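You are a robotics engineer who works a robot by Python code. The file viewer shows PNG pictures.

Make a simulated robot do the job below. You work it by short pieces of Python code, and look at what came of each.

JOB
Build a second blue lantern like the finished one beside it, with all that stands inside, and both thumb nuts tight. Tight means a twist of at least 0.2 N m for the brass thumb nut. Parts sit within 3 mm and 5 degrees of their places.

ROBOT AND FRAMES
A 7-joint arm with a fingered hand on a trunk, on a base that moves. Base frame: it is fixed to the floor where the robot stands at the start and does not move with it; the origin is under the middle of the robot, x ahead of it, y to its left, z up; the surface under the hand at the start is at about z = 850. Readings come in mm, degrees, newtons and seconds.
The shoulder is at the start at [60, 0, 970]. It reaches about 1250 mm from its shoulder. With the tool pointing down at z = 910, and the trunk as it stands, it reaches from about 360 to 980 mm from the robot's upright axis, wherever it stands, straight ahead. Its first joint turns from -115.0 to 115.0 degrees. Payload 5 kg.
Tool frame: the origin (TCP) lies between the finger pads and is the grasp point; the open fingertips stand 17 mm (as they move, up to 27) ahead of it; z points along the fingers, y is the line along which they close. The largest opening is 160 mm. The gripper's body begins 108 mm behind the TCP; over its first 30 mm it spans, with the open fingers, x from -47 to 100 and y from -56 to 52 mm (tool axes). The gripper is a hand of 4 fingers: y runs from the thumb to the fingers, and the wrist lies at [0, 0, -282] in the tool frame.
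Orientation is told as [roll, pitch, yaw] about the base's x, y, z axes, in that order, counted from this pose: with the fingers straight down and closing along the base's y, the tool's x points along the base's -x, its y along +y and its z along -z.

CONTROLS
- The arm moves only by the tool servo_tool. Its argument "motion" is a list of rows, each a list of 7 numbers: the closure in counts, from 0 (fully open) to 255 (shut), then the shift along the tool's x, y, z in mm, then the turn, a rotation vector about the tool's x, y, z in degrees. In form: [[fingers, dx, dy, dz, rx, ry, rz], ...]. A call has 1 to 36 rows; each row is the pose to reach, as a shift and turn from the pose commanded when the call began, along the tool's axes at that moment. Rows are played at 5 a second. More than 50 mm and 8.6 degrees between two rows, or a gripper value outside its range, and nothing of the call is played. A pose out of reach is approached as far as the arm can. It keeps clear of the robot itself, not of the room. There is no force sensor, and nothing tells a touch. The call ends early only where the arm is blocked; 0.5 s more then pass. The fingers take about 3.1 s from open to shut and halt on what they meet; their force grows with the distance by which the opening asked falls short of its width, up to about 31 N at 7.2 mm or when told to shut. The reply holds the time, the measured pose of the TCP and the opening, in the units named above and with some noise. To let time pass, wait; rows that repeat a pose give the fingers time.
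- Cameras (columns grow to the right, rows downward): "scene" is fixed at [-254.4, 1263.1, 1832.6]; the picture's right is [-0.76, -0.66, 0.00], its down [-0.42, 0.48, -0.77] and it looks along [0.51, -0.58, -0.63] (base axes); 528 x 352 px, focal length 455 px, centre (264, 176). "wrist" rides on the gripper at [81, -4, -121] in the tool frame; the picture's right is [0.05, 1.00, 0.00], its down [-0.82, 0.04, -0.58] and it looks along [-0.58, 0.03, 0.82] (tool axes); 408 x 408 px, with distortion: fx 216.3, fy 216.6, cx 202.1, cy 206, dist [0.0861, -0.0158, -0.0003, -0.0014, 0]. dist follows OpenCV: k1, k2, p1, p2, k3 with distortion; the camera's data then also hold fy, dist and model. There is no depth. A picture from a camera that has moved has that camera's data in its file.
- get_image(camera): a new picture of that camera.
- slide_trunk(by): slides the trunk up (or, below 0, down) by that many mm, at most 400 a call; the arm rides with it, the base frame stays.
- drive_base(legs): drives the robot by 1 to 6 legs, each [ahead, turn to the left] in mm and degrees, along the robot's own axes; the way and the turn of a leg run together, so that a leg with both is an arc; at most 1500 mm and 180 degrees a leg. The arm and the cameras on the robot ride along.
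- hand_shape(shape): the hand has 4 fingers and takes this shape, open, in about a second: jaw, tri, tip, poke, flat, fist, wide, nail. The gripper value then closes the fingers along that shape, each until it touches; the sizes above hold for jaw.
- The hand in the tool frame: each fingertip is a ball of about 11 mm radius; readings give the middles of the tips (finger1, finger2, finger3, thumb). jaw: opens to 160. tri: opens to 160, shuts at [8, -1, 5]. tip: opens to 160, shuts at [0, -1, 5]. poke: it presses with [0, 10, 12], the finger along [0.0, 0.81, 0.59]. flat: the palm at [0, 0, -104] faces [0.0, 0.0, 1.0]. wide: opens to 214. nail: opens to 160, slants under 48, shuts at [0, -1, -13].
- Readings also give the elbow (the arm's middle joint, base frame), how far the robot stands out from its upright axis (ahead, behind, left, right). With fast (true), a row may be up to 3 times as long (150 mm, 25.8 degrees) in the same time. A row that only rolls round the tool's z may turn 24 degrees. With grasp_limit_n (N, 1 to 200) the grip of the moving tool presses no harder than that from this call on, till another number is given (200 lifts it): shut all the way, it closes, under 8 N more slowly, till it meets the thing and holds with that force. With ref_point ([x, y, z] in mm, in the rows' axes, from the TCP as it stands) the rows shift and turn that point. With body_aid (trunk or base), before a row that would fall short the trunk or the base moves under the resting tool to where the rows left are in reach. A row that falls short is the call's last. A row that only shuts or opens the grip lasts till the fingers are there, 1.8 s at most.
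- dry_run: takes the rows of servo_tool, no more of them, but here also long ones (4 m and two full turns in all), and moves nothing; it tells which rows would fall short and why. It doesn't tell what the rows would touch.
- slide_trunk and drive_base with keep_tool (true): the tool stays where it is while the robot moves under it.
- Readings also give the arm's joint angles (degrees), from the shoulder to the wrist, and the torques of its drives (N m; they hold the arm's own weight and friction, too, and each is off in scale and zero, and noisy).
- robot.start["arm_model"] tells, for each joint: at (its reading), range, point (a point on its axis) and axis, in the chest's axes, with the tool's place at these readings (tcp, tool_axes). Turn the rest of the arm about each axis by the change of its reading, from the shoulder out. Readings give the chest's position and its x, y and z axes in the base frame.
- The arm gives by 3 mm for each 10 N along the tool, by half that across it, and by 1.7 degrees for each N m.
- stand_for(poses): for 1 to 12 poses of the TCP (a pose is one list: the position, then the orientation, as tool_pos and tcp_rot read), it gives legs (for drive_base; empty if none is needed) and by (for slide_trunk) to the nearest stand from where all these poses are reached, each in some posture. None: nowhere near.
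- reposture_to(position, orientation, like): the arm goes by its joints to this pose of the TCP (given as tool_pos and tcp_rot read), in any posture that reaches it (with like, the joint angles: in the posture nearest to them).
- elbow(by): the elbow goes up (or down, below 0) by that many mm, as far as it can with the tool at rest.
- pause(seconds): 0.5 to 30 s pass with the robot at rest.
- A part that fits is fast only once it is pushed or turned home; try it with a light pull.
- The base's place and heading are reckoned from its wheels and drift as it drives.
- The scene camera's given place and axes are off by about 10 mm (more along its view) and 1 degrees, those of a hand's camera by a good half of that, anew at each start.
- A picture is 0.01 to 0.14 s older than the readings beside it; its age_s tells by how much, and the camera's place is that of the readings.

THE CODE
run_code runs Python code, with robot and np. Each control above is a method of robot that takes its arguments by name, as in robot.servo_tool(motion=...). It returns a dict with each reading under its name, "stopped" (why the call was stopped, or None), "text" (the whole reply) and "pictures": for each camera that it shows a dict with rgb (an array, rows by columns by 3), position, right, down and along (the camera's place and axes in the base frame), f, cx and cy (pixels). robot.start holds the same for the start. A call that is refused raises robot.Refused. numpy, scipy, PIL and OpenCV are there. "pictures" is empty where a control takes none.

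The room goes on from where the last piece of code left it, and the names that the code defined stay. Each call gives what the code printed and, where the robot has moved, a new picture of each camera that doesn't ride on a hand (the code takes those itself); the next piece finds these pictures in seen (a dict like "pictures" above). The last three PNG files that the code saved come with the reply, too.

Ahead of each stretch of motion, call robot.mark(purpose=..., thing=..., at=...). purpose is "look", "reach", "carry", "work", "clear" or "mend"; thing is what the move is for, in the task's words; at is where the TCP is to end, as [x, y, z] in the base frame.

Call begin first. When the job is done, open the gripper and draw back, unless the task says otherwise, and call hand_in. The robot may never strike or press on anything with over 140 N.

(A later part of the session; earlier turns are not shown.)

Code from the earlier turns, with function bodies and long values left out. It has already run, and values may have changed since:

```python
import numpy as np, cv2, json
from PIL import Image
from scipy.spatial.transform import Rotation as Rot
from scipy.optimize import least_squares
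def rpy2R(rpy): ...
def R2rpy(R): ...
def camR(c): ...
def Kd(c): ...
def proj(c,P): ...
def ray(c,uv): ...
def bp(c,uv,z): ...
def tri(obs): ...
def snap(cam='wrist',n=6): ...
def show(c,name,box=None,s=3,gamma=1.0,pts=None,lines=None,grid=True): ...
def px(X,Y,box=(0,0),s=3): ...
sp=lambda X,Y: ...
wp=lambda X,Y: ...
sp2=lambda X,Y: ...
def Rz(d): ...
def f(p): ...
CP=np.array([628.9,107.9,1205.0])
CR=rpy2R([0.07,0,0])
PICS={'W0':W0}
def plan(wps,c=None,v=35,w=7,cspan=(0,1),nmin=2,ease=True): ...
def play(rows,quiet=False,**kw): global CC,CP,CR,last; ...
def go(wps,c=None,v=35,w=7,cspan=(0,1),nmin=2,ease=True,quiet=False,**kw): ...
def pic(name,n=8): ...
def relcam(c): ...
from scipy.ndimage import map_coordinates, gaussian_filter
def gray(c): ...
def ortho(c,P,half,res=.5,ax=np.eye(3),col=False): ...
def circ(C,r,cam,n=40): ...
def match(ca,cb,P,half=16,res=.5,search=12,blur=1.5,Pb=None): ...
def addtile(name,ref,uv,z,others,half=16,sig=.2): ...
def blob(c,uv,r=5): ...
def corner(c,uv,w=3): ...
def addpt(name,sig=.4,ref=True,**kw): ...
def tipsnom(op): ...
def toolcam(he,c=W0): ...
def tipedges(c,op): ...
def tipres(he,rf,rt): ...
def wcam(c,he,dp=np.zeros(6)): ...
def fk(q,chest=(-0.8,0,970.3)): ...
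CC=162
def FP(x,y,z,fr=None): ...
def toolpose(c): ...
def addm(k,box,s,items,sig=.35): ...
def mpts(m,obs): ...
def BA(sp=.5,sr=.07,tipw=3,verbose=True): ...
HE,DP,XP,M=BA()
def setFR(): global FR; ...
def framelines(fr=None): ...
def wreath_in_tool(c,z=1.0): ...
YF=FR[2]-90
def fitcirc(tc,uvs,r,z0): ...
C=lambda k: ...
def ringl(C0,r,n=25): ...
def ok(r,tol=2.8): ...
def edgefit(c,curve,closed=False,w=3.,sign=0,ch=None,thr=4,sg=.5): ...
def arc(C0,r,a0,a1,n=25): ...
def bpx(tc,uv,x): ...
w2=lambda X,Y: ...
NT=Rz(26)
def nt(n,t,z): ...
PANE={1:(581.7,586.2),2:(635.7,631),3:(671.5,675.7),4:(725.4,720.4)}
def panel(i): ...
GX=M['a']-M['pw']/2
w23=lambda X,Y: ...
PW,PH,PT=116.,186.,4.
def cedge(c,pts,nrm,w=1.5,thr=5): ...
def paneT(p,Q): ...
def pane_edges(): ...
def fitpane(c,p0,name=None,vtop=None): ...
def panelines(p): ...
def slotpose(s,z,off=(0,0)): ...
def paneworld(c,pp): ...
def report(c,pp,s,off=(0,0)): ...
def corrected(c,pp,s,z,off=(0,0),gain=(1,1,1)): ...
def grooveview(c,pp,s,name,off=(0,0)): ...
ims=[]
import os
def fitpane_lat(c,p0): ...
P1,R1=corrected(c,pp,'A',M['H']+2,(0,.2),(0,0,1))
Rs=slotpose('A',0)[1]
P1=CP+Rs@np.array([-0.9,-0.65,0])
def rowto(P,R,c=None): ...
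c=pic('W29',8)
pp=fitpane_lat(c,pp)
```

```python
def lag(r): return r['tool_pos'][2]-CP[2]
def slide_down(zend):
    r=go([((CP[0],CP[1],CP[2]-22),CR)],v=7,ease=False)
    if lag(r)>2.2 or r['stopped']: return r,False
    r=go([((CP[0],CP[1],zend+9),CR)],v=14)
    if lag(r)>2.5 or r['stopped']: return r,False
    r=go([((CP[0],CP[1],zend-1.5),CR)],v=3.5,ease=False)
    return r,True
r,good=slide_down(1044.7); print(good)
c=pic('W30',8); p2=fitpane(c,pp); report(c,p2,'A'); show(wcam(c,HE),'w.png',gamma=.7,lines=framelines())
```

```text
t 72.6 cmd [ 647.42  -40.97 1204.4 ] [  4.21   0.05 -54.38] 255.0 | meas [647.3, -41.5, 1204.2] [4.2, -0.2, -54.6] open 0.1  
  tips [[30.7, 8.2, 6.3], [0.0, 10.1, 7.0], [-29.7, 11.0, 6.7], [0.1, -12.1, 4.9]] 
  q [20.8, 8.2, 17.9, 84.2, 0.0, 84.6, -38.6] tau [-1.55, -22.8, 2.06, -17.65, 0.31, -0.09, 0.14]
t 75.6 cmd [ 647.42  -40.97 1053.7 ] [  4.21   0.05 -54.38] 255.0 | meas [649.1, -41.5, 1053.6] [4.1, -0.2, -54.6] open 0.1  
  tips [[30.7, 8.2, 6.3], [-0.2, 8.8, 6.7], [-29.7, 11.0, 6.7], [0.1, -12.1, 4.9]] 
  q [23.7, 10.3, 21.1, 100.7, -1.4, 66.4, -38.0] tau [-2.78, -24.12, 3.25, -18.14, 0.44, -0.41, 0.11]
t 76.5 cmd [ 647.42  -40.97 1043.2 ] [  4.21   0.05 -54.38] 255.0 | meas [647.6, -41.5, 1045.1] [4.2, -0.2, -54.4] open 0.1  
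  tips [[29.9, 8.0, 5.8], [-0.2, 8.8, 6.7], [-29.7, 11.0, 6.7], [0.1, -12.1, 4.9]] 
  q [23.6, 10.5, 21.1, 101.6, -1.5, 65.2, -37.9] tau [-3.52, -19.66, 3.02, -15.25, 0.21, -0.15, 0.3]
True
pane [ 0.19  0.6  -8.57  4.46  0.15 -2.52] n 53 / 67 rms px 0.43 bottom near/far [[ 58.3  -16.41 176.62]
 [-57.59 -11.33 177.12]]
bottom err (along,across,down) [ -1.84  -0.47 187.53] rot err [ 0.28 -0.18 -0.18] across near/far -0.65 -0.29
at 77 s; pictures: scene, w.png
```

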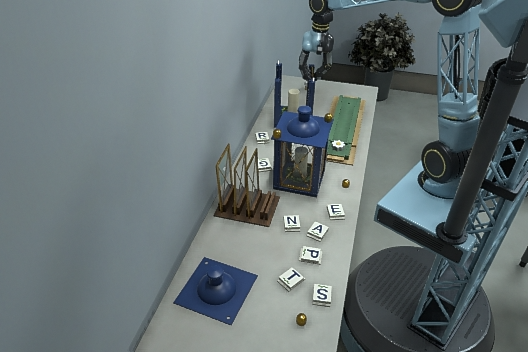

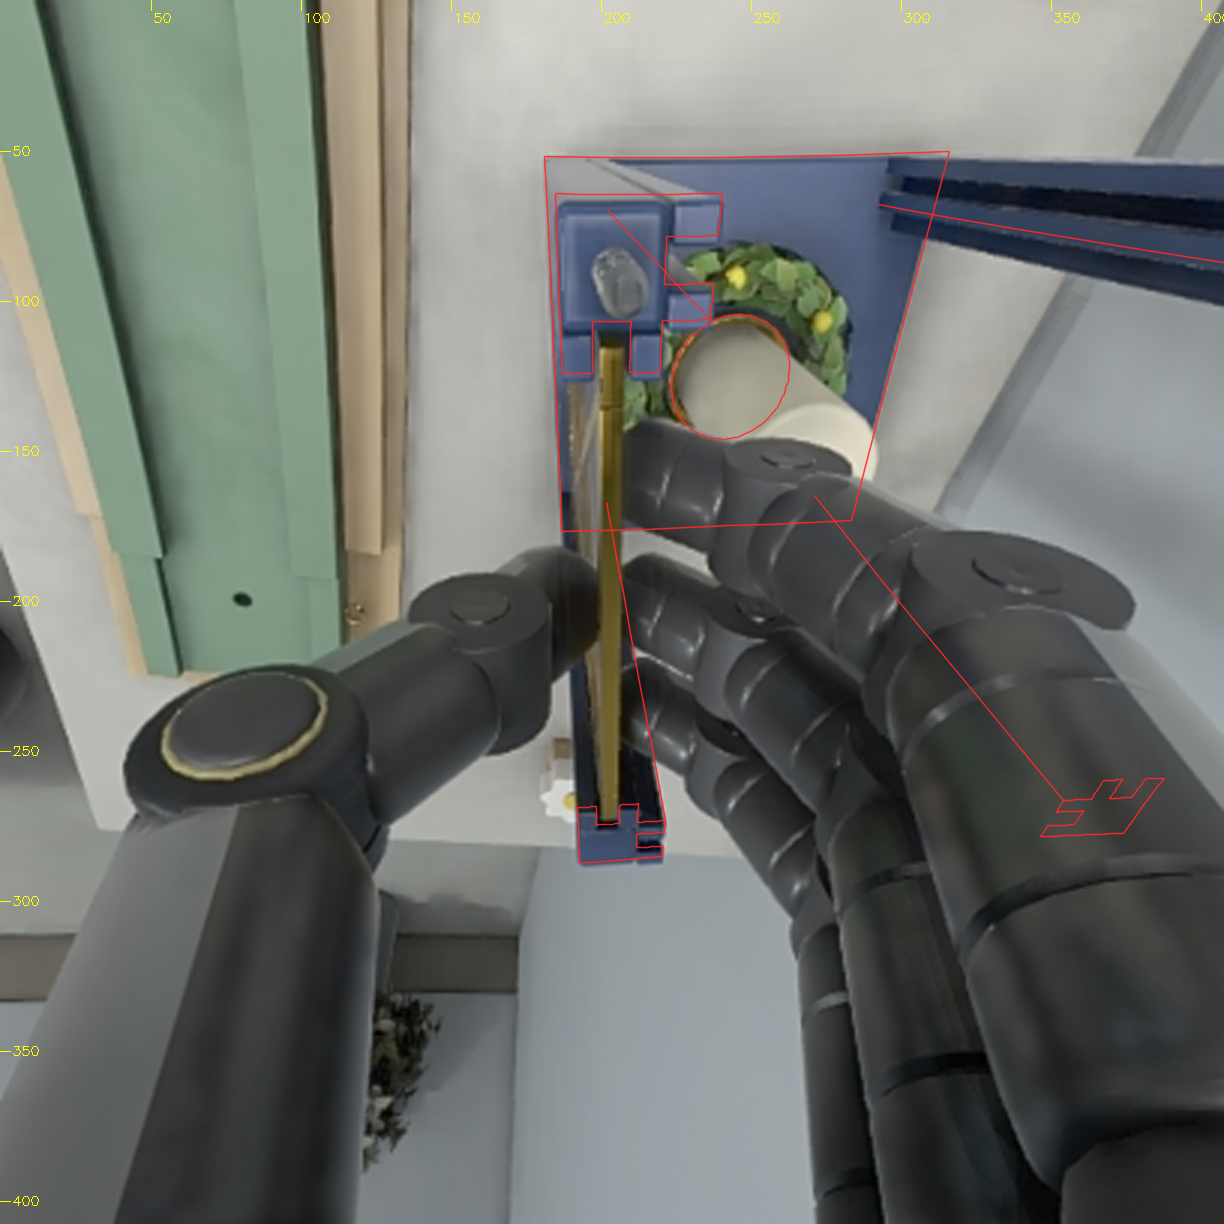

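```python
tc=toolcam(HE)
for lab,uv,x in [('f1 distal',px(788,458),42),('f1 mid',px(1018,572),43),('f1 mid rim',px(1135,607),42),('f1 mid rim in',px(915,555),42),('th distal',px(481,607),12),('th mid',px(243,727),14),('th mid rim',px(125,765),12)]:
    print(lab,bpx(tc,uv,x))
robot.mark(purpose='clear',thing='pane',at=[647,-41,1110])
r=play([[220,0,0,-1.5,0,0,0]],quiet=True); print(r['opening'])
r=go([((CP[0],CP[1],1100),CR)],v=18,quiet=True)
c=pic('W31',8); show(wcam(c,HE),'w2.png',gamma=.7,lines=framelines())
robot.mark(purpose='reach',thing='pane',at=nt(632.5,246.5,1039.5).tolist())
r=go([(nt(590,-220,1140),(4,0,-56)),(nt(630,120,1145),(4,0,-62)),(nt(635.5,240,1105),(4,0,-64)),(nt(635.5,246.5,1066),(4,0,-64))],c=227,v=40)
c=pic('W32',8); cw=wcam(c,HE); print(cw['TP']@NT)
show(cw,'w.png',(120,50,330,290),5,gamma=.8,lines=[panel(i) for i in (2,3,4)])
```

```text
f1 distal [ 42.    27.37 -14.01]
f1 mid [ 43.    44.83 -50.41]
f1 mid rim [ 42.    54.83 -55.55]
f1 mid rim in [ 42.    35.59 -45.2 ]
th distal [ 12.   -24.03 -15.65]
th mid [ 14.   -50.75 -49.33]
th mid rim [ 12.   -63.32 -54.35]
1.5
t 83.0 cmd [ 463.13  500.14 1066.  ] [  4.  -0. -64.] 227.0 | meas [461.8, 503.5, 1065.3] [4.1, 0.1, -63.8] open 18.8  
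  tips [[29.7, 20.2, 6.1], [0.0, 20.3, 6.0], [-29.9, 20.0, 6.2], [-0.6, -22.1, 4.6]] 
  q [-20.3, 18.6, 40.6, 91.9, -15.0, 70.8, 37.4] tau [-1.8, -25.29, 6.01, -16.56, 0.01, -0.09, 0.12]
[ 635.62  248.38 1065.85]
at 83 s; pictures: scene, w2.png, w.png
```

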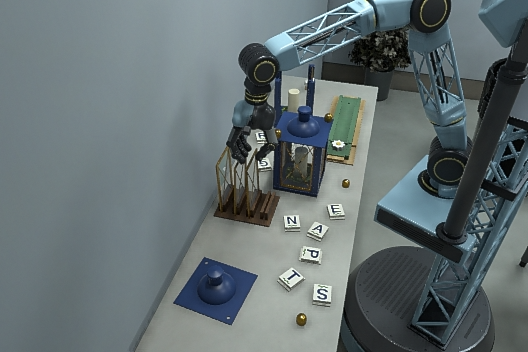

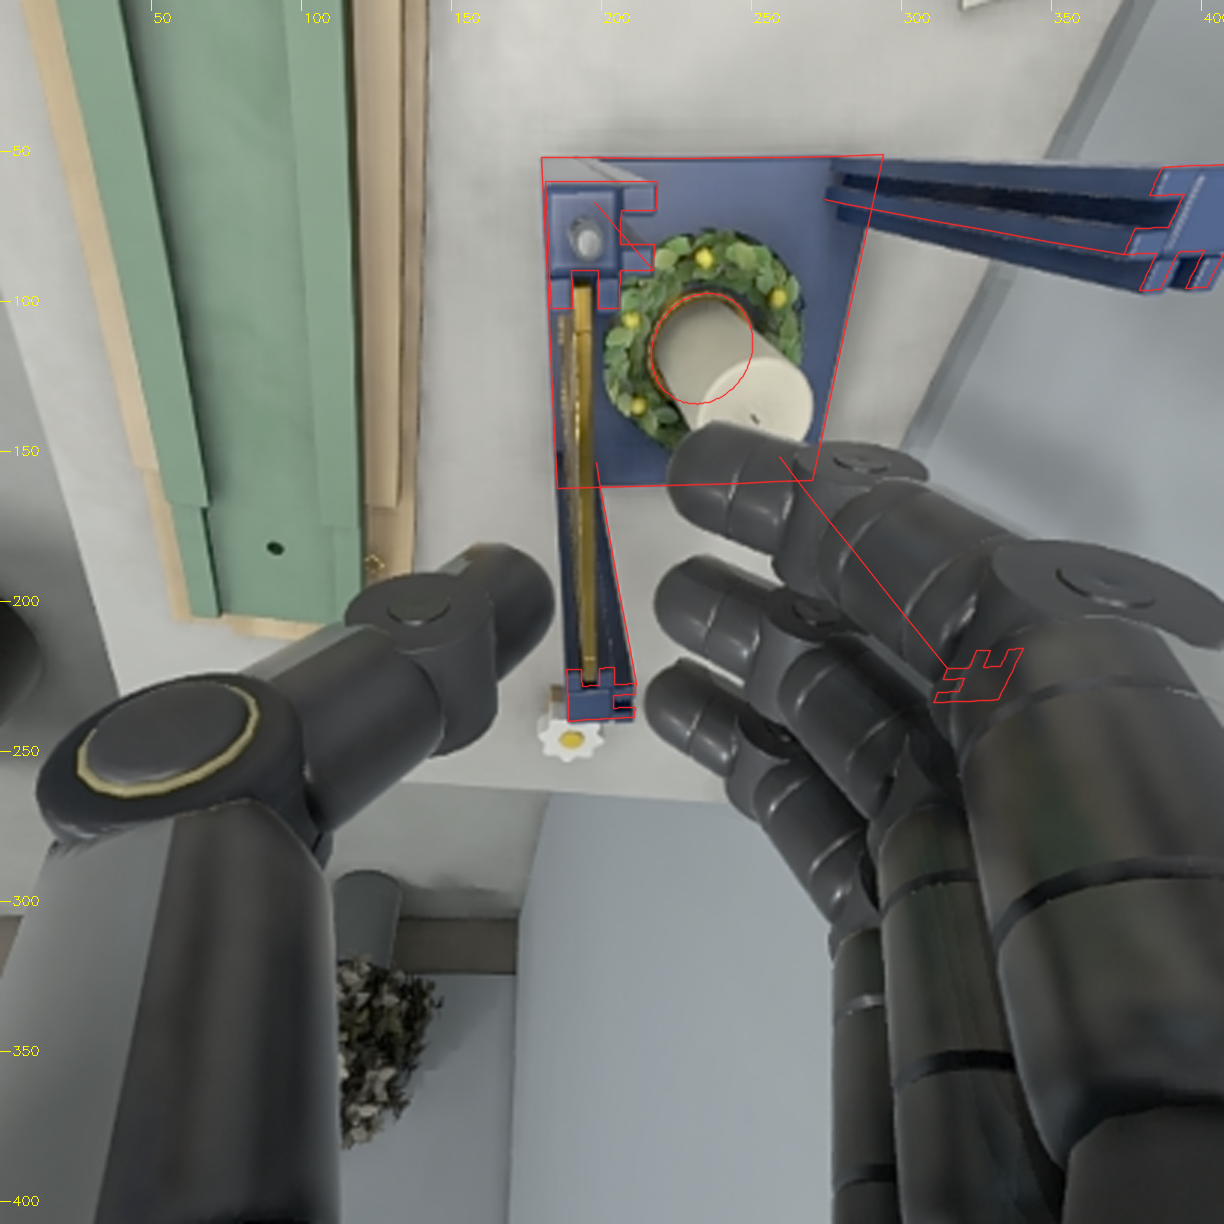

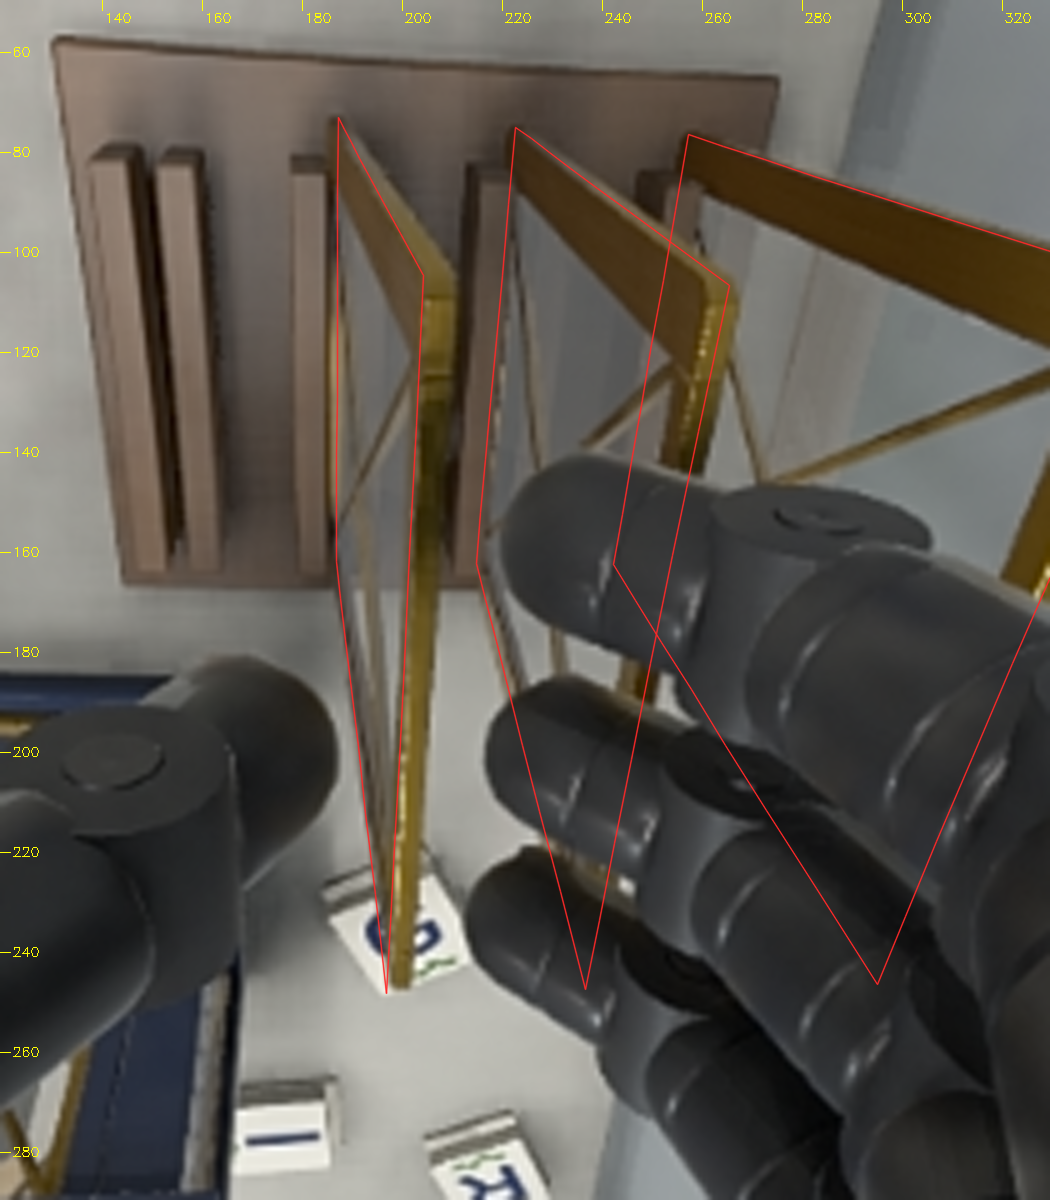

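```python
R4=rpy2R([4.4,0,-64])
rows=[rowto(nt(n,t,z),R4,c) for n,t,z,c in [(635.2,246,1062,227),(634.8,245.5,1056,227),(633.5,245.5,1050,233),(631.3,245.5,1045,239),(629.5,245.5,1041,239),(629.2,245.5,1039.5,239)]]
r=play(rows)
c=pic('W33',6); cw=wcam(c,HE); print(cw['TP']@NT)
show(cw,'w.png',(120,50,330,290),5,gamma=.8,lines=[panel(i) for i in (2,3,4)])
```

```text
t 84.7 cmd [ 457.9   496.48 1039.5 ] [  4.4   0.  -64. ] 239 | meas [458.5, 498.4, 1038.7] [4.1, 0.1, -63.8] open 9.4  
  tips [[30.1, 15.1, 6.2], [-0.1, 15.1, 5.5], [-29.2, 15.4, 5.8], [-0.6, -16.3, 3.5]] 
  q [-20.2, 18.5, 40.2, 95.3, -15.1, 67.3, 37.8] tau [-2.62, -24.54, 6.32, -16.4, -0.1, 0.05, 0.18]
[ 629.84  246.65 1038.67]
at 85 s; pictures: scene, w.png
```

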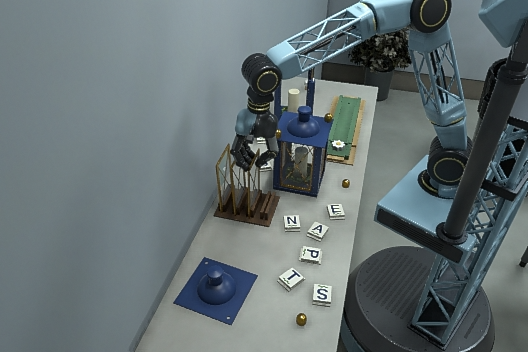

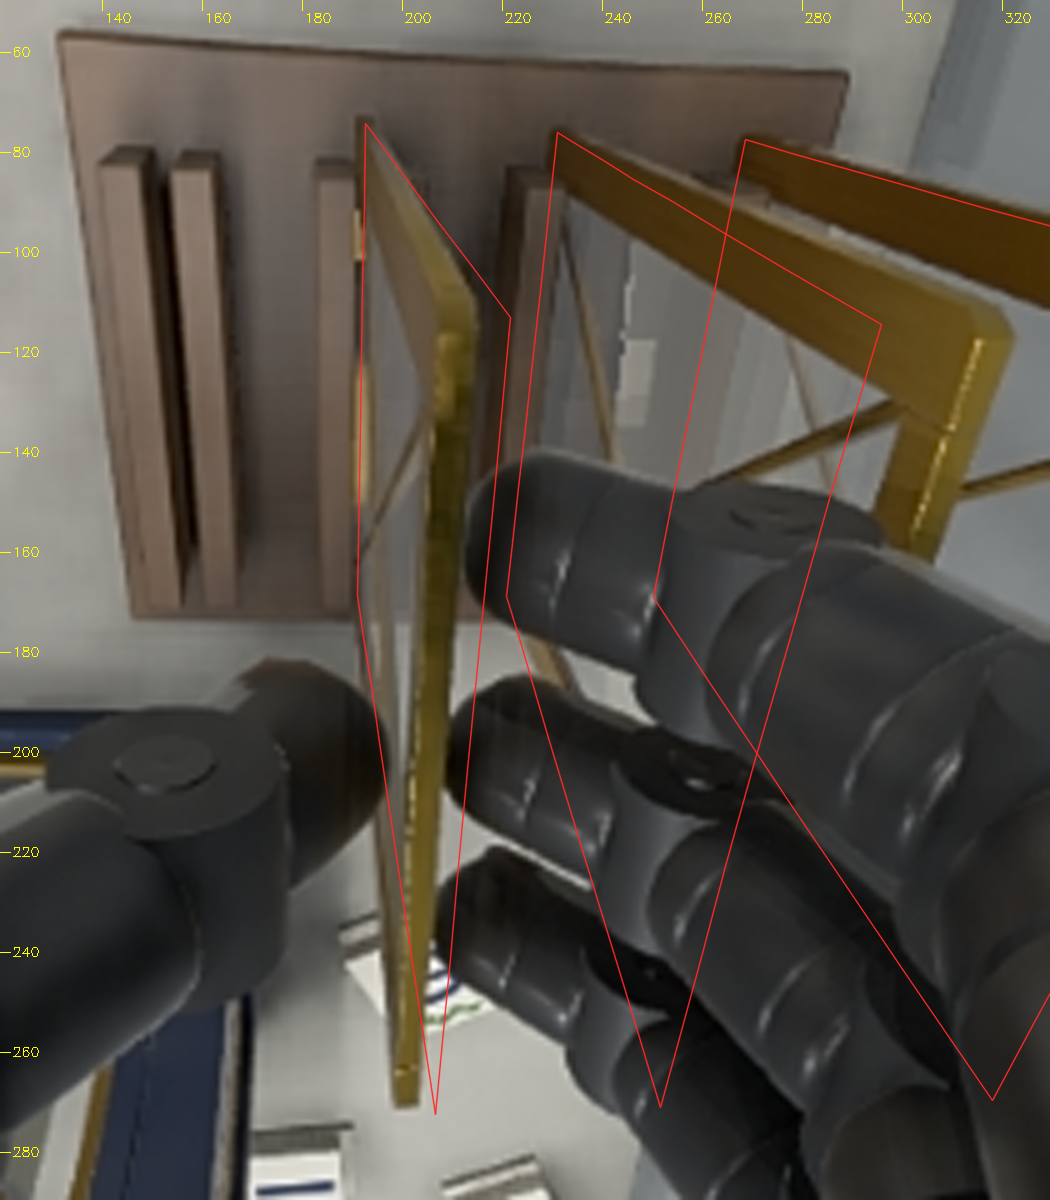

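```python
r=play([[255,0,0,0,0,0,0]],grasp_limit_n=24)
c=pic('W34',6); pp=fitpane(c,[0.5,0.5,-7.8,4,0,-0.5])
assert ok(r,3.5)
Rg=rpy2R([4.3,0,YF-1.7]); pb=np.array([0.5,-13,177.7])
tB=FP(GX,0,1082)-Rg@pb; print(tB,tB@NT)
robot.mark(purpose='carry',thing='pane',at=FP(GX,0,1045).tolist())
p=CP@NT
r=go([(nt(p[0],p[1],1085),CR)],v=14,quiet=True,ease=False) if False else None
r=go([(nt(p[0],p[1],1100),CR),(nt(p[0],p[1],1232),CR),(nt(635,200,1280),(4.3,0,-63)),(nt(670,-60,1288),(4.3,0,-58)),(tB+[-12,20,12],Rg),(tB,Rg)],v=34)
c=pic('W35',10); cw=wcam(c,HE); print(cw['TP'])
pp=fitpane(c,[pp[0],.8,pp[2],4.3,pp[4],-1.6]); report(c,pp,'B'); grooveview(c,pp,'B','g.png')
show(toolcam(HE,c),'w.png',(170,50,225,280),6,.7,lines=panelines(pp))
```

```text
t 85.7 cmd [ 457.9   496.48 1039.5 ] [  4.4   0.  -64. ] 255 | meas [458.5, 498.5, 1038.3] [4.1, 0.1, -63.8] open 0.2  
  tips [[30.0, 10.0, 5.9], [0.6, 9.7, 6.1], [-29.8, 9.1, 6.3], [-0.2, -13.0, 3.7]] 
  q [-20.2, 18.6, 40.2, 95.4, -15.1, 67.3, 37.8] tau [-2.92, -25.45, 5.88, -17.26, -0.14, -0.04, 0.21]
pane [ 1.08 -0.99 -6.79  3.29 -0.29 -0.2 ] n 64 / 67 rms px 0.41 bottom near/far [[ 58.11 -11.89 179.19]
 [-57.89 -11.47 178.61]]
[ 751.62   39.95 1260.17] [ 693.06 -293.58 1260.17]
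t 91.2 cmd [ 751.62   39.95 1260.17] [  4.3   -0.   -53.86] 255.0 | meas [752.3, 41.3, 1259.7] [4.2, 0.0, -54.1] open 0.7  
  tips [[30.0, 10.0, 5.9], [-0.3, 9.1, 5.7], [-29.2, 9.4, 6.4], [0.7, -12.1, 3.0]] 
  q [15.6, 24.5, 30.9, 57.1, -10.7, 97.5, -25.2] tau [-2.93, -31.75, 5.07, -16.78, 0.04, -0.13, 0.29]
[ 751.86   40.31 1259.95]
pane [-0.81  0.71 -6.69  4.95 -0.3   0.23] n 50 / 67 rms px 0.39 bottom near/far [[ 56.24 -15.11 178.93]
 [-59.76 -15.55 178.29]]
bottom err (along,across,down) [ -1.9   -2.07 -26.02] rot err [ 0.7  -0.24  2.04] across near/far -0.00 -4.13
at 91 s; pictures: scene, g.png, w.png
```

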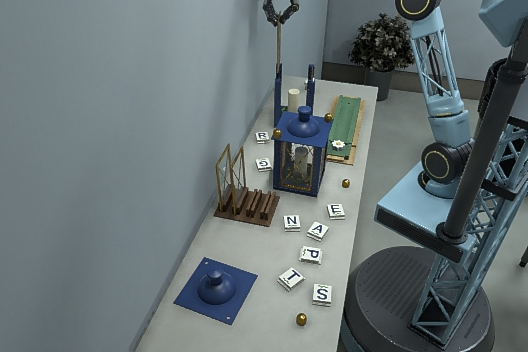

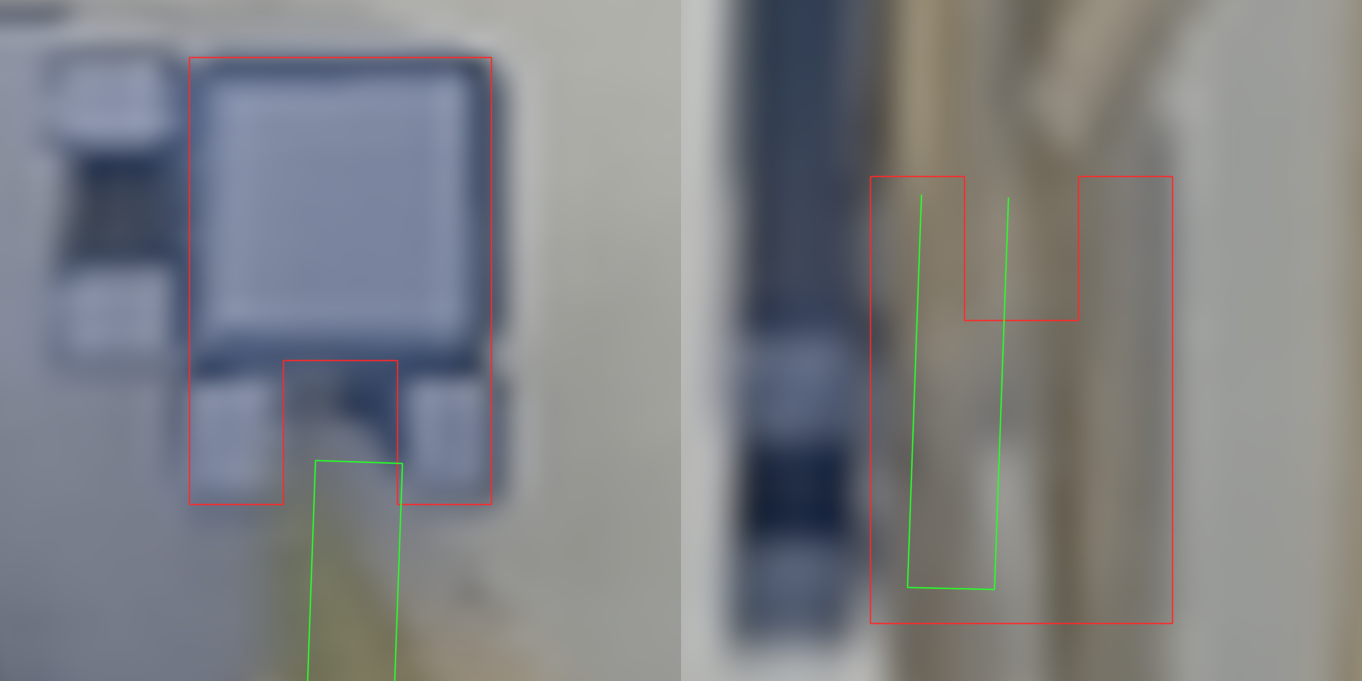

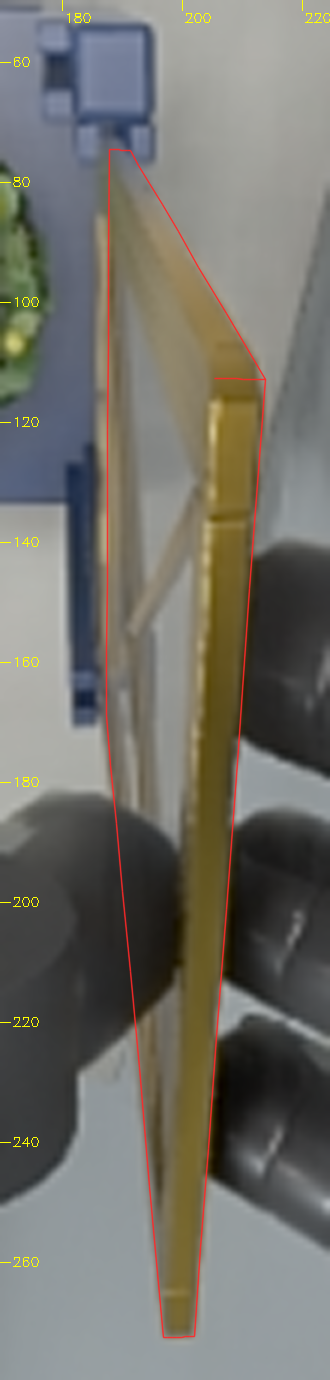

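```python
def panescore(c,p,tc,Q,D):
    a=proj(tc,paneT(p,Q)); t=proj(tc,paneT(p,Q+.2*D))-a; t/=np.linalg.norm(t,axis=1)[:,None]; n=np.c_[t[:,1],-t[:,0]]
    g=np.array([map_coordinates(ch,[np.r_[a[:,1]+.6*n[:,1],a[:,1]-.6*n[:,1]],np.r_[a[:,0]+.6*n[:,0],a[:,0]-.6*n[:,0]]],order=1) for ch in c['rs']])
    d=g[:,:len(a)]-g[:,len(a):]; d=np.r_[d,[2*(d[0]-d[2])]]
    return np.sqrt(np.sqrt((d**2).mean(0))).mean()
def gridpane(c,p0):
    cedge(c,np.array([[50.,50]]),np.array([[1.,0]])); tc=toolcam(HE,c); E=pane_edges()[:-4]; Q=np.array([e[0] for e in E]); D=np.array([e[1]/np.linalg.norm(e[1]) for e in E]); res=[]
    for y in np.arange(-1.5,2,.3):
        for yaw in np.arange(-2.7,2.8,.3):
            for rx in np.arange(2.6,7,.15):
                p=[p0[0],y,p0[2],rx,p0[4],yaw]; res.append((panescore(c,p,tc,Q,D),p))
    res.sort(key=lambda x:-x[0]); print([(round(float(s),2),np.round(p,1)[[1,3,5]].tolist()) for s,p in res[:4]]); return np.array(res[0][1])
c=PICS['W35']; p0=gridpane(c,[0.5,0,-7.3,0,0,0]); pp=fitpane(c,p0); report(c,pp,'B'); grooveview(c,pp,'B','g.png')
ims=[]
for box in [(178,62,218,122),(178,122,218,182),(178,220,218,280)]:
    for L in (None,panelines(pp)):
        if L is None and box[1]>200: continue
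        show(toolcam(HE,c),'t.png',box,9,.7,lines=L); ims.append(np.array(Image.open('t.png')))
os.remove('t.png'); Image.fromarray(np.hstack(ims)).save('cmp.png')
```

```text
[(5.53, [0.6, 5.6, -0.3]), (5.53, [0.6, 5.6, -0.0]), (5.53, [0.3, 5.4, -0.3]), (5.48, [0.3, 5.4, -0.0])]
pane [-0.42  0.71 -7.48  5.46  0.19  0.08] n 62 / 67 rms px 0.38 bottom near/far [[ 58.19 -16.92 177.49]
 [-57.81 -17.09 177.86]]
bottom err (along,across,down) [  0.1   -3.74 -26.83] rot err [1.21 0.25 1.87] across near/far -1.85 -5.63
at 91 s; pictures: g.png, cmp.png
```

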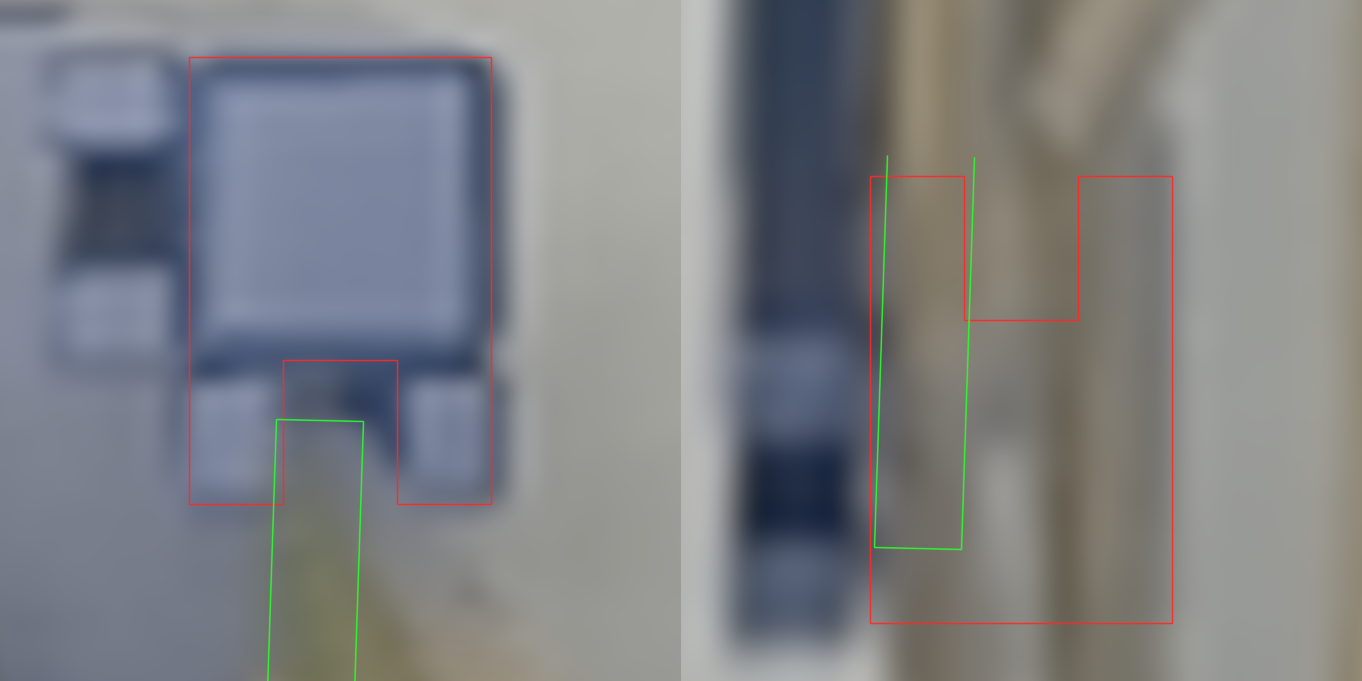

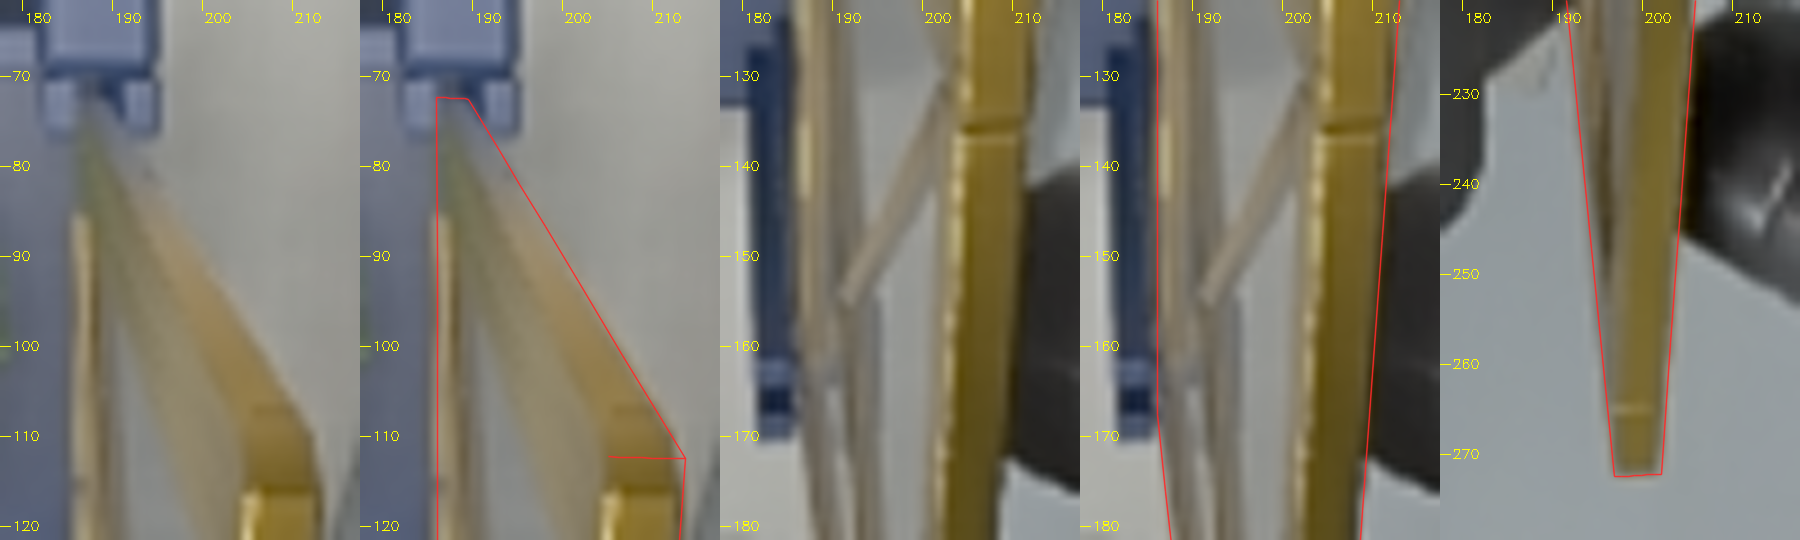

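```python
P1,R1=corrected(c,pp,'B',M['H']+3.5,(-.3,0),(1,.5,1)); print(P1-CP,R2rpy(R1))
r=go([(P1+[0,0,9],R1),(P1,R1)],v=6,w=1.2)
c=pic('W36',10); pp=fitpane_lat(c,pp); report(c,pp,'B'); grooveview(c,pp,'B','g.png')
def cmpview(c,pp,name='cmp.png'):
    ims=[]
    for box in [(178,62,218,122),(178,122,218,182)]:
        for L in (None,panelines(pp)):
            show(toolcam(HE,c),'t.png',box,10,.7,lines=L); ims.append(np.array(Image.open('t.png')))
    os.remove('t.png'); Image.fromarray(np.hstack(ims)).save(name)
cmpview(c,pp)
```

```text
[ -0.06   0.02 -23.28] [  5.51  -0.11 -52.  ]
t 93.1 cmd [ 751.56   39.97 1236.89] [  5.52  -0.11 -52.  ] 255.0 | meas [753.9, 40.7, 1235.5] [5.6, 0.0, -52.0] open 0.7  
  tips [[30.0, 10.0, 5.9], [-0.3, 9.1, 5.7], [-29.2, 9.4, 6.4], [0.7, -12.1, 3.0]] 
  q [17.6, 22.9, 31.4, 62.6, -9.1, 92.4, -27.6] tau [-2.69, -31.12, 5.43, -17.96, 0.1, -0.07, 0.24]
pane [-0.42  0.78 -7.48  5.8   0.19  0.15] n 56 rms px 0.34 [ 58.2  -17.85 177.39 -57.79 -18.17 177.75]
bottom err (along,across,down) [-0.17 -0.55 -2.34] rot err [ 0.26  0.28 -0.04] across near/far -0.58 -0.51
at 93 s; pictures: scene, g.png, cmp.png
```

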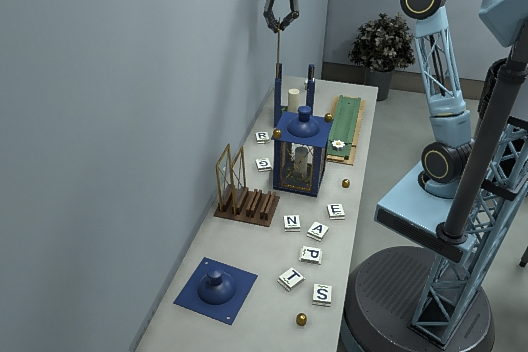

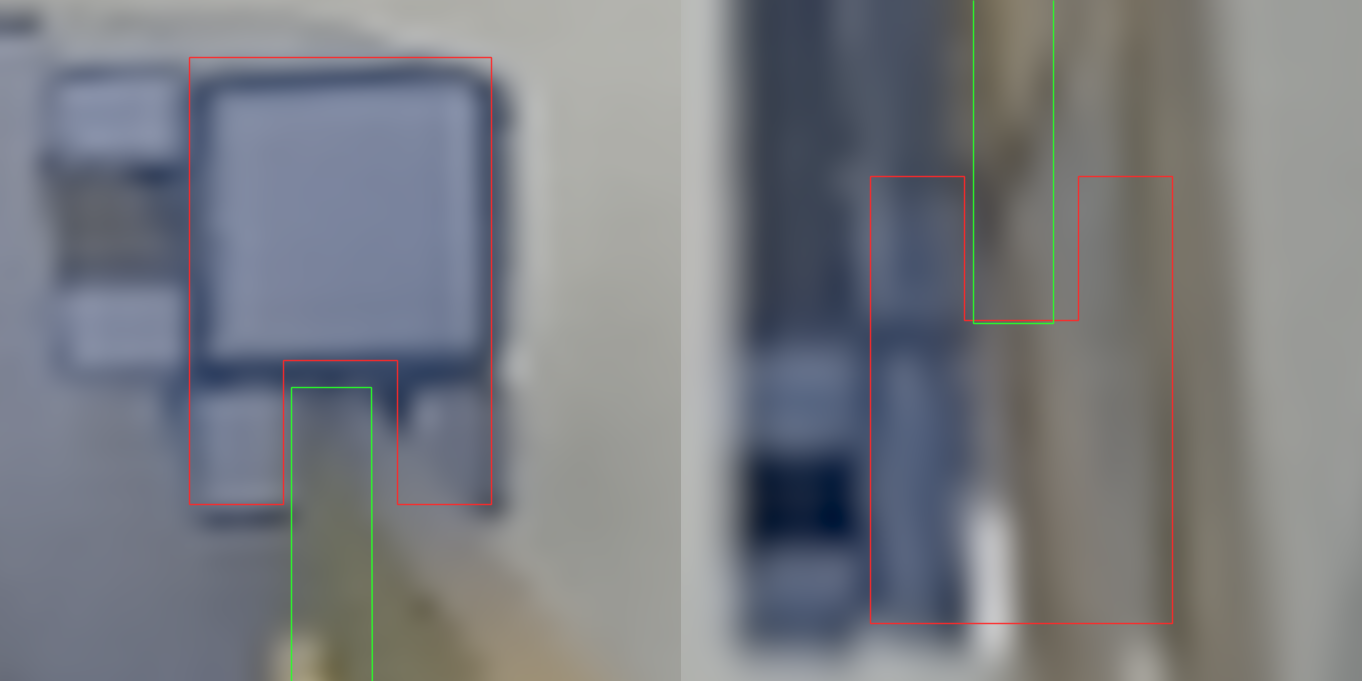

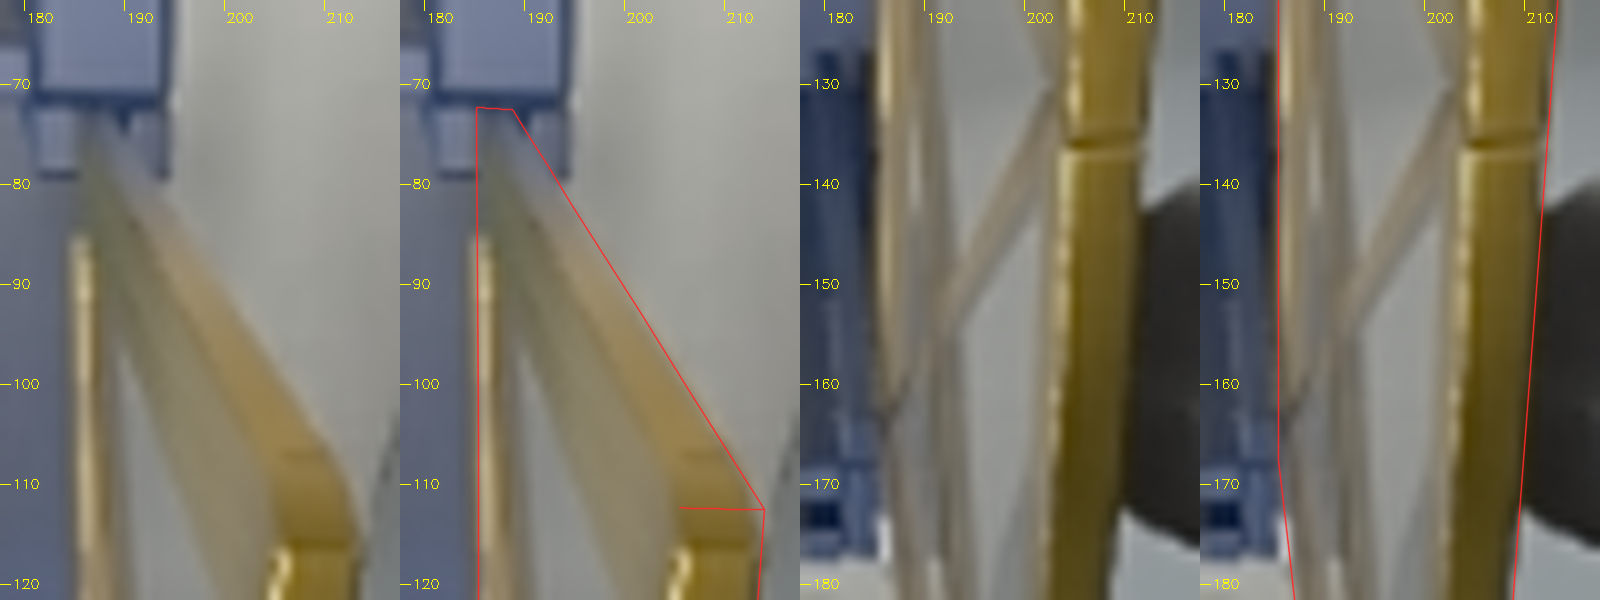

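```python
def feed(s,da,dc,dyaw=0,depth=8.5):
    Rs=slotpose(s,0)[1]; P1=CP+Rs@np.array([da,dc,0]); R1=Rs@Rot.from_rotvec([0,0,dyaw],degrees=True).as_matrix()@Rs.T@CR
    l0=lag(last); t0=last['joint torques'][1]
    r=play([rowto(P1-[0,0,z],R1) for z in (0.2,0.8,2.3,4.3,6.5,depth)])
    print('lag change',lag(r)-l0,'tau2 change',r['joint torques'][1]-t0)
    return r,(lag(r)-l0<2.2 and r['joint torques'][1]-t0<2.8)
r,good=feed('B',-.6,.7)
c=pic('W37',8); pp=fitpane_lat(c,pp); e,rv=report(c,pp,'B'); grooveview(c,pp,'B','g.png')
if good and abs(pp[3]-5.8)<.8:
    r,good=slide_down(867.3+178.6); print(good)
    c=pic('W38',8); p2=fitpane(c,pp); report(c,p2,'B'); show(wcam(c,HE),'w.png',gamma=.7,lines=framelines())
```

```text
t 94.6 cmd [ 752.48   39.93 1228.39] [  5.52  -0.11 -52.  ] 255.0 | meas [752.8, 40.5, 1227.7] [5.6, 0.0, -52.0] open 0.7  
  tips [[30.0, 10.0, 5.9], [-0.3, 9.1, 5.7], [-29.2, 9.4, 6.4], [0.7, -12.1, 3.0]] 
  q [17.8, 22.8, 31.3, 63.8, -9.0, 91.3, -27.6] tau [-2.2, -30.02, 5.28, -18.13, 0.18, 0.02, 0.22]
lag change 0.7000000000000455 tau2 change 1.1000000000000014
pane [-0.42  0.78 -7.48  5.81  0.19  0.16] n 54 rms px 0.27 [ 58.21 -17.87 177.39 -57.79 -18.21 177.75]
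bottom err (along,across,down) [-0.99 -0.02  5.4 ] rot err [ 0.27  0.27 -0.04] across near/far -0.06 0.02
t 95.7 cmd [ 752.48   39.93 1206.39] [  5.52  -0.11 -52.  ] 255.0 | meas [752.6, 43.0, 1206.9] [5.6, 0.0, -52.0] open 0.8  
  tips [[30.0, 10.0, 5.9], [-0.3, 9.1, 5.7], [-29.9, 9.1, 4.5], [0.2, -12.0, 4.6]] 
  q [18.2, 22.3, 31.2, 67.3, -8.7, 88.4, -27.6] tau [-2.68, -31.2, 5.56, -17.68, 0.22, -0.17, 0.26]
t 98.7 cmd [ 752.48   39.93 1054.9 ] [  5.52  -0.11 -52.  ] 255.0 | meas [753.6, 39.9, 1054.2] [5.6, 0.0, -52.0] open 0.8  
  tips [[30.0, 10.0, 5.9], [-0.3, 9.1, 5.7], [-29.9, 9.1, 4.5], [0.2, -12.0, 4.6]] 
  q [20.5, 23.2, 30.9, 85.3, -9.3, 70.0, -27.3] tau [-2.27, -30.75, 6.39, -17.35, 0.02, -0.25, 0.12]
t 99.8 cmd [ 752.48   39.93 1044.4 ] [  5.52  -0.11 -52.  ] 255.0 | meas [753.1, 40.7, 1045.1] [5.6, 0.0, -52.0] open 0.8  
  tips [[30.0, 10.0, 5.9], [-0.3, 9.1, 5.7], [-29.9, 9.1, 4.5], [0.1, -12.2, 3.3]] 
  q [20.5, 23.3, 30.8, 86.2, -9.4, 68.8, -27.2] tau [-3.35, -27.44, 5.83, -14.64, 0.39, 0.12, 0.17]
True
pane [-0.42  0.73 -8.71  5.59  1.12  0.03] n 45 / 67 rms px 0.41 bottom near/far [[ 61.21 -17.29 175.24]
 [-54.77 -17.46 177.5 ]]
bottom err (along,across,down) [  2.38  -0.03 186.66] rot err [-0.    1.15 -0.19] across near/far -0.23 0.16
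at 100 s; pictures: scene, g.png, w.png
```

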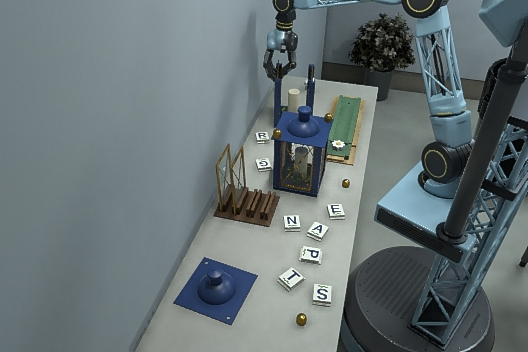

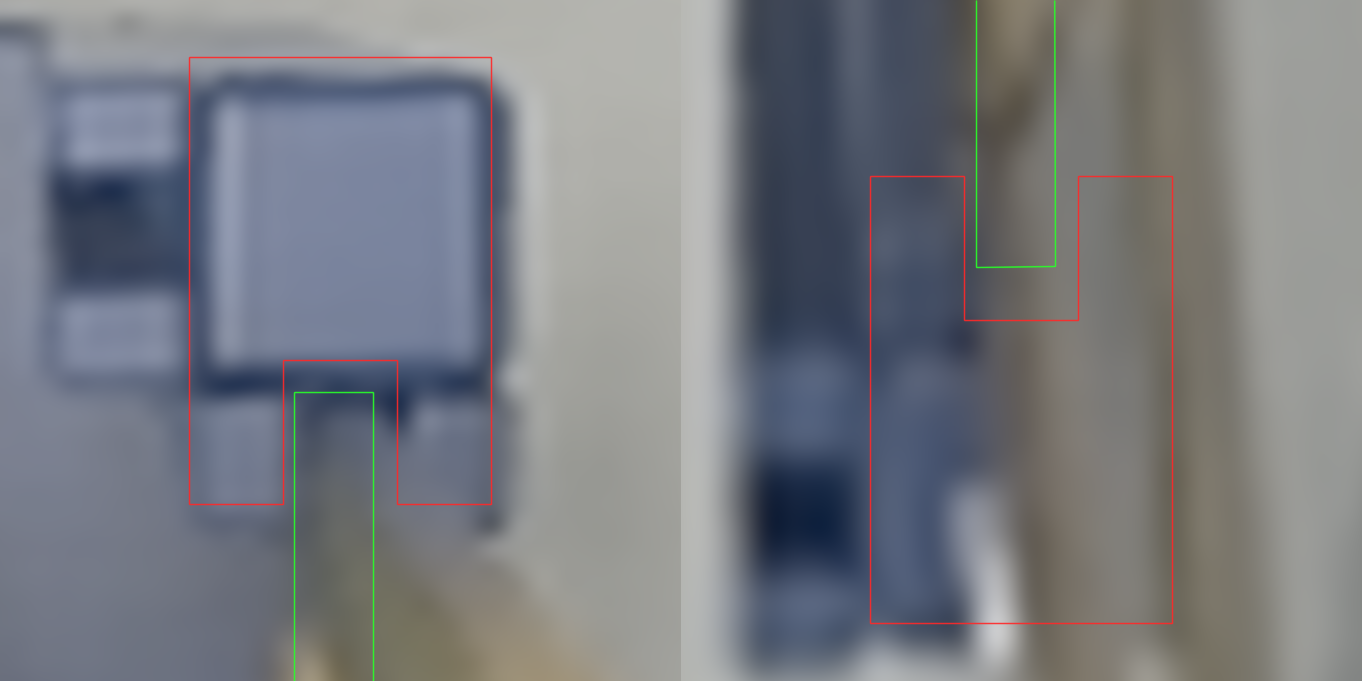

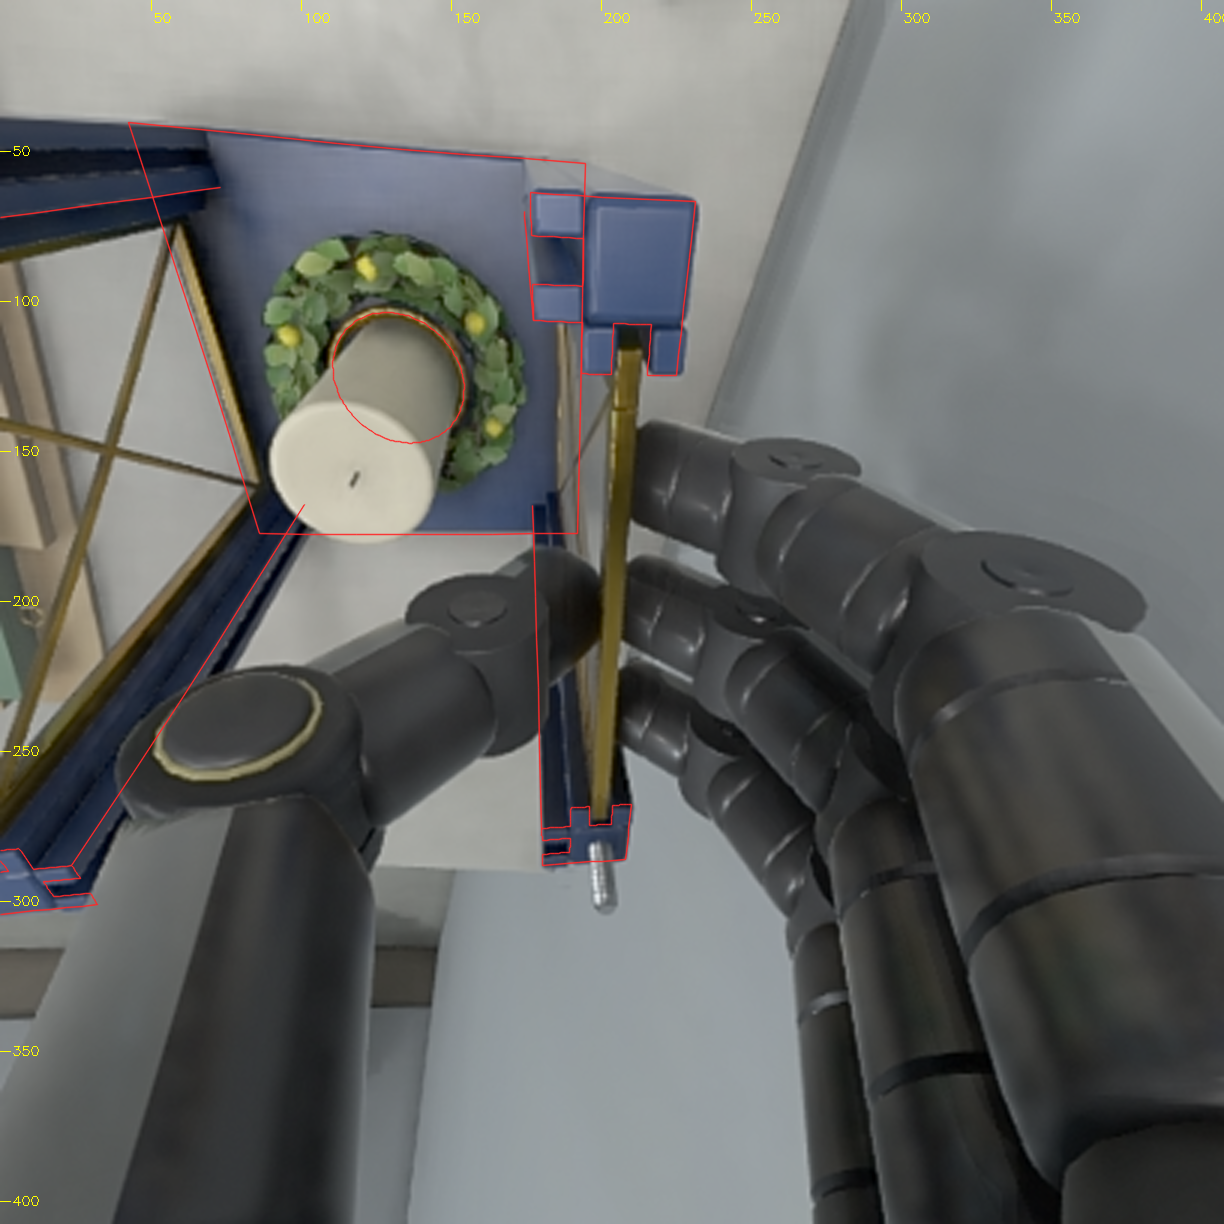

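```python
robot.mark(purpose='clear',thing='pane',at=[752,40,1100])
r=play([[229,0,0,0,0,0,0]],quiet=True); print(r['opening'])
r=go([((CP[0]-1,CP[1],1098),CR)],v=18,quiet=True)
c=pic('W39',8); show(wcam(c,HE),'w2.png',gamma=.7,lines=framelines())
PANE[3]=(682,675.7); PANE[4]=(726.5,720.4)
robot.mark(purpose='reach',thing='pane',at=nt(675,246.5,1039).tolist())
r=go([(nt(686,-200,1120),(5,0,-55)),(nt(681,150,1118),(5,0,-63)),(nt(680.5,240,1092),(5,0,-64)),(nt(680.5,245.5,1066),(5,0,-64))],c=227,v=40)
c=pic('W40',8); cw=wcam(c,HE); print(cw['TP']@NT)
show(cw,'w.png',(120,50,330,290),5,gamma=.8,lines=[panel(i) for i in (3,4)])
```

```text
17.9
t 106.5 cmd [ 504.01  518.97 1066.  ] [  5.  -0. -64.] 227.0 | meas [503.3, 519.3, 1065.2] [4.9, -0.2, -64.0] open 18.7  
  tips [[28.9, 18.5, 4.6], [0.2, 19.0, 5.2], [-29.7, 19.2, 5.8], [-0.1, -21.8, 3.8]] 
  q [-21.6, 22.9, 39.5, 86.3, -18.0, 72.3, 37.2] tau [-2.62, -28.56, 6.7, -16.5, 0.04, -0.05, 0.28]
[ 679.23  245.84 1065.43]
at 107 s; pictures: scene, w2.png, w.png
```

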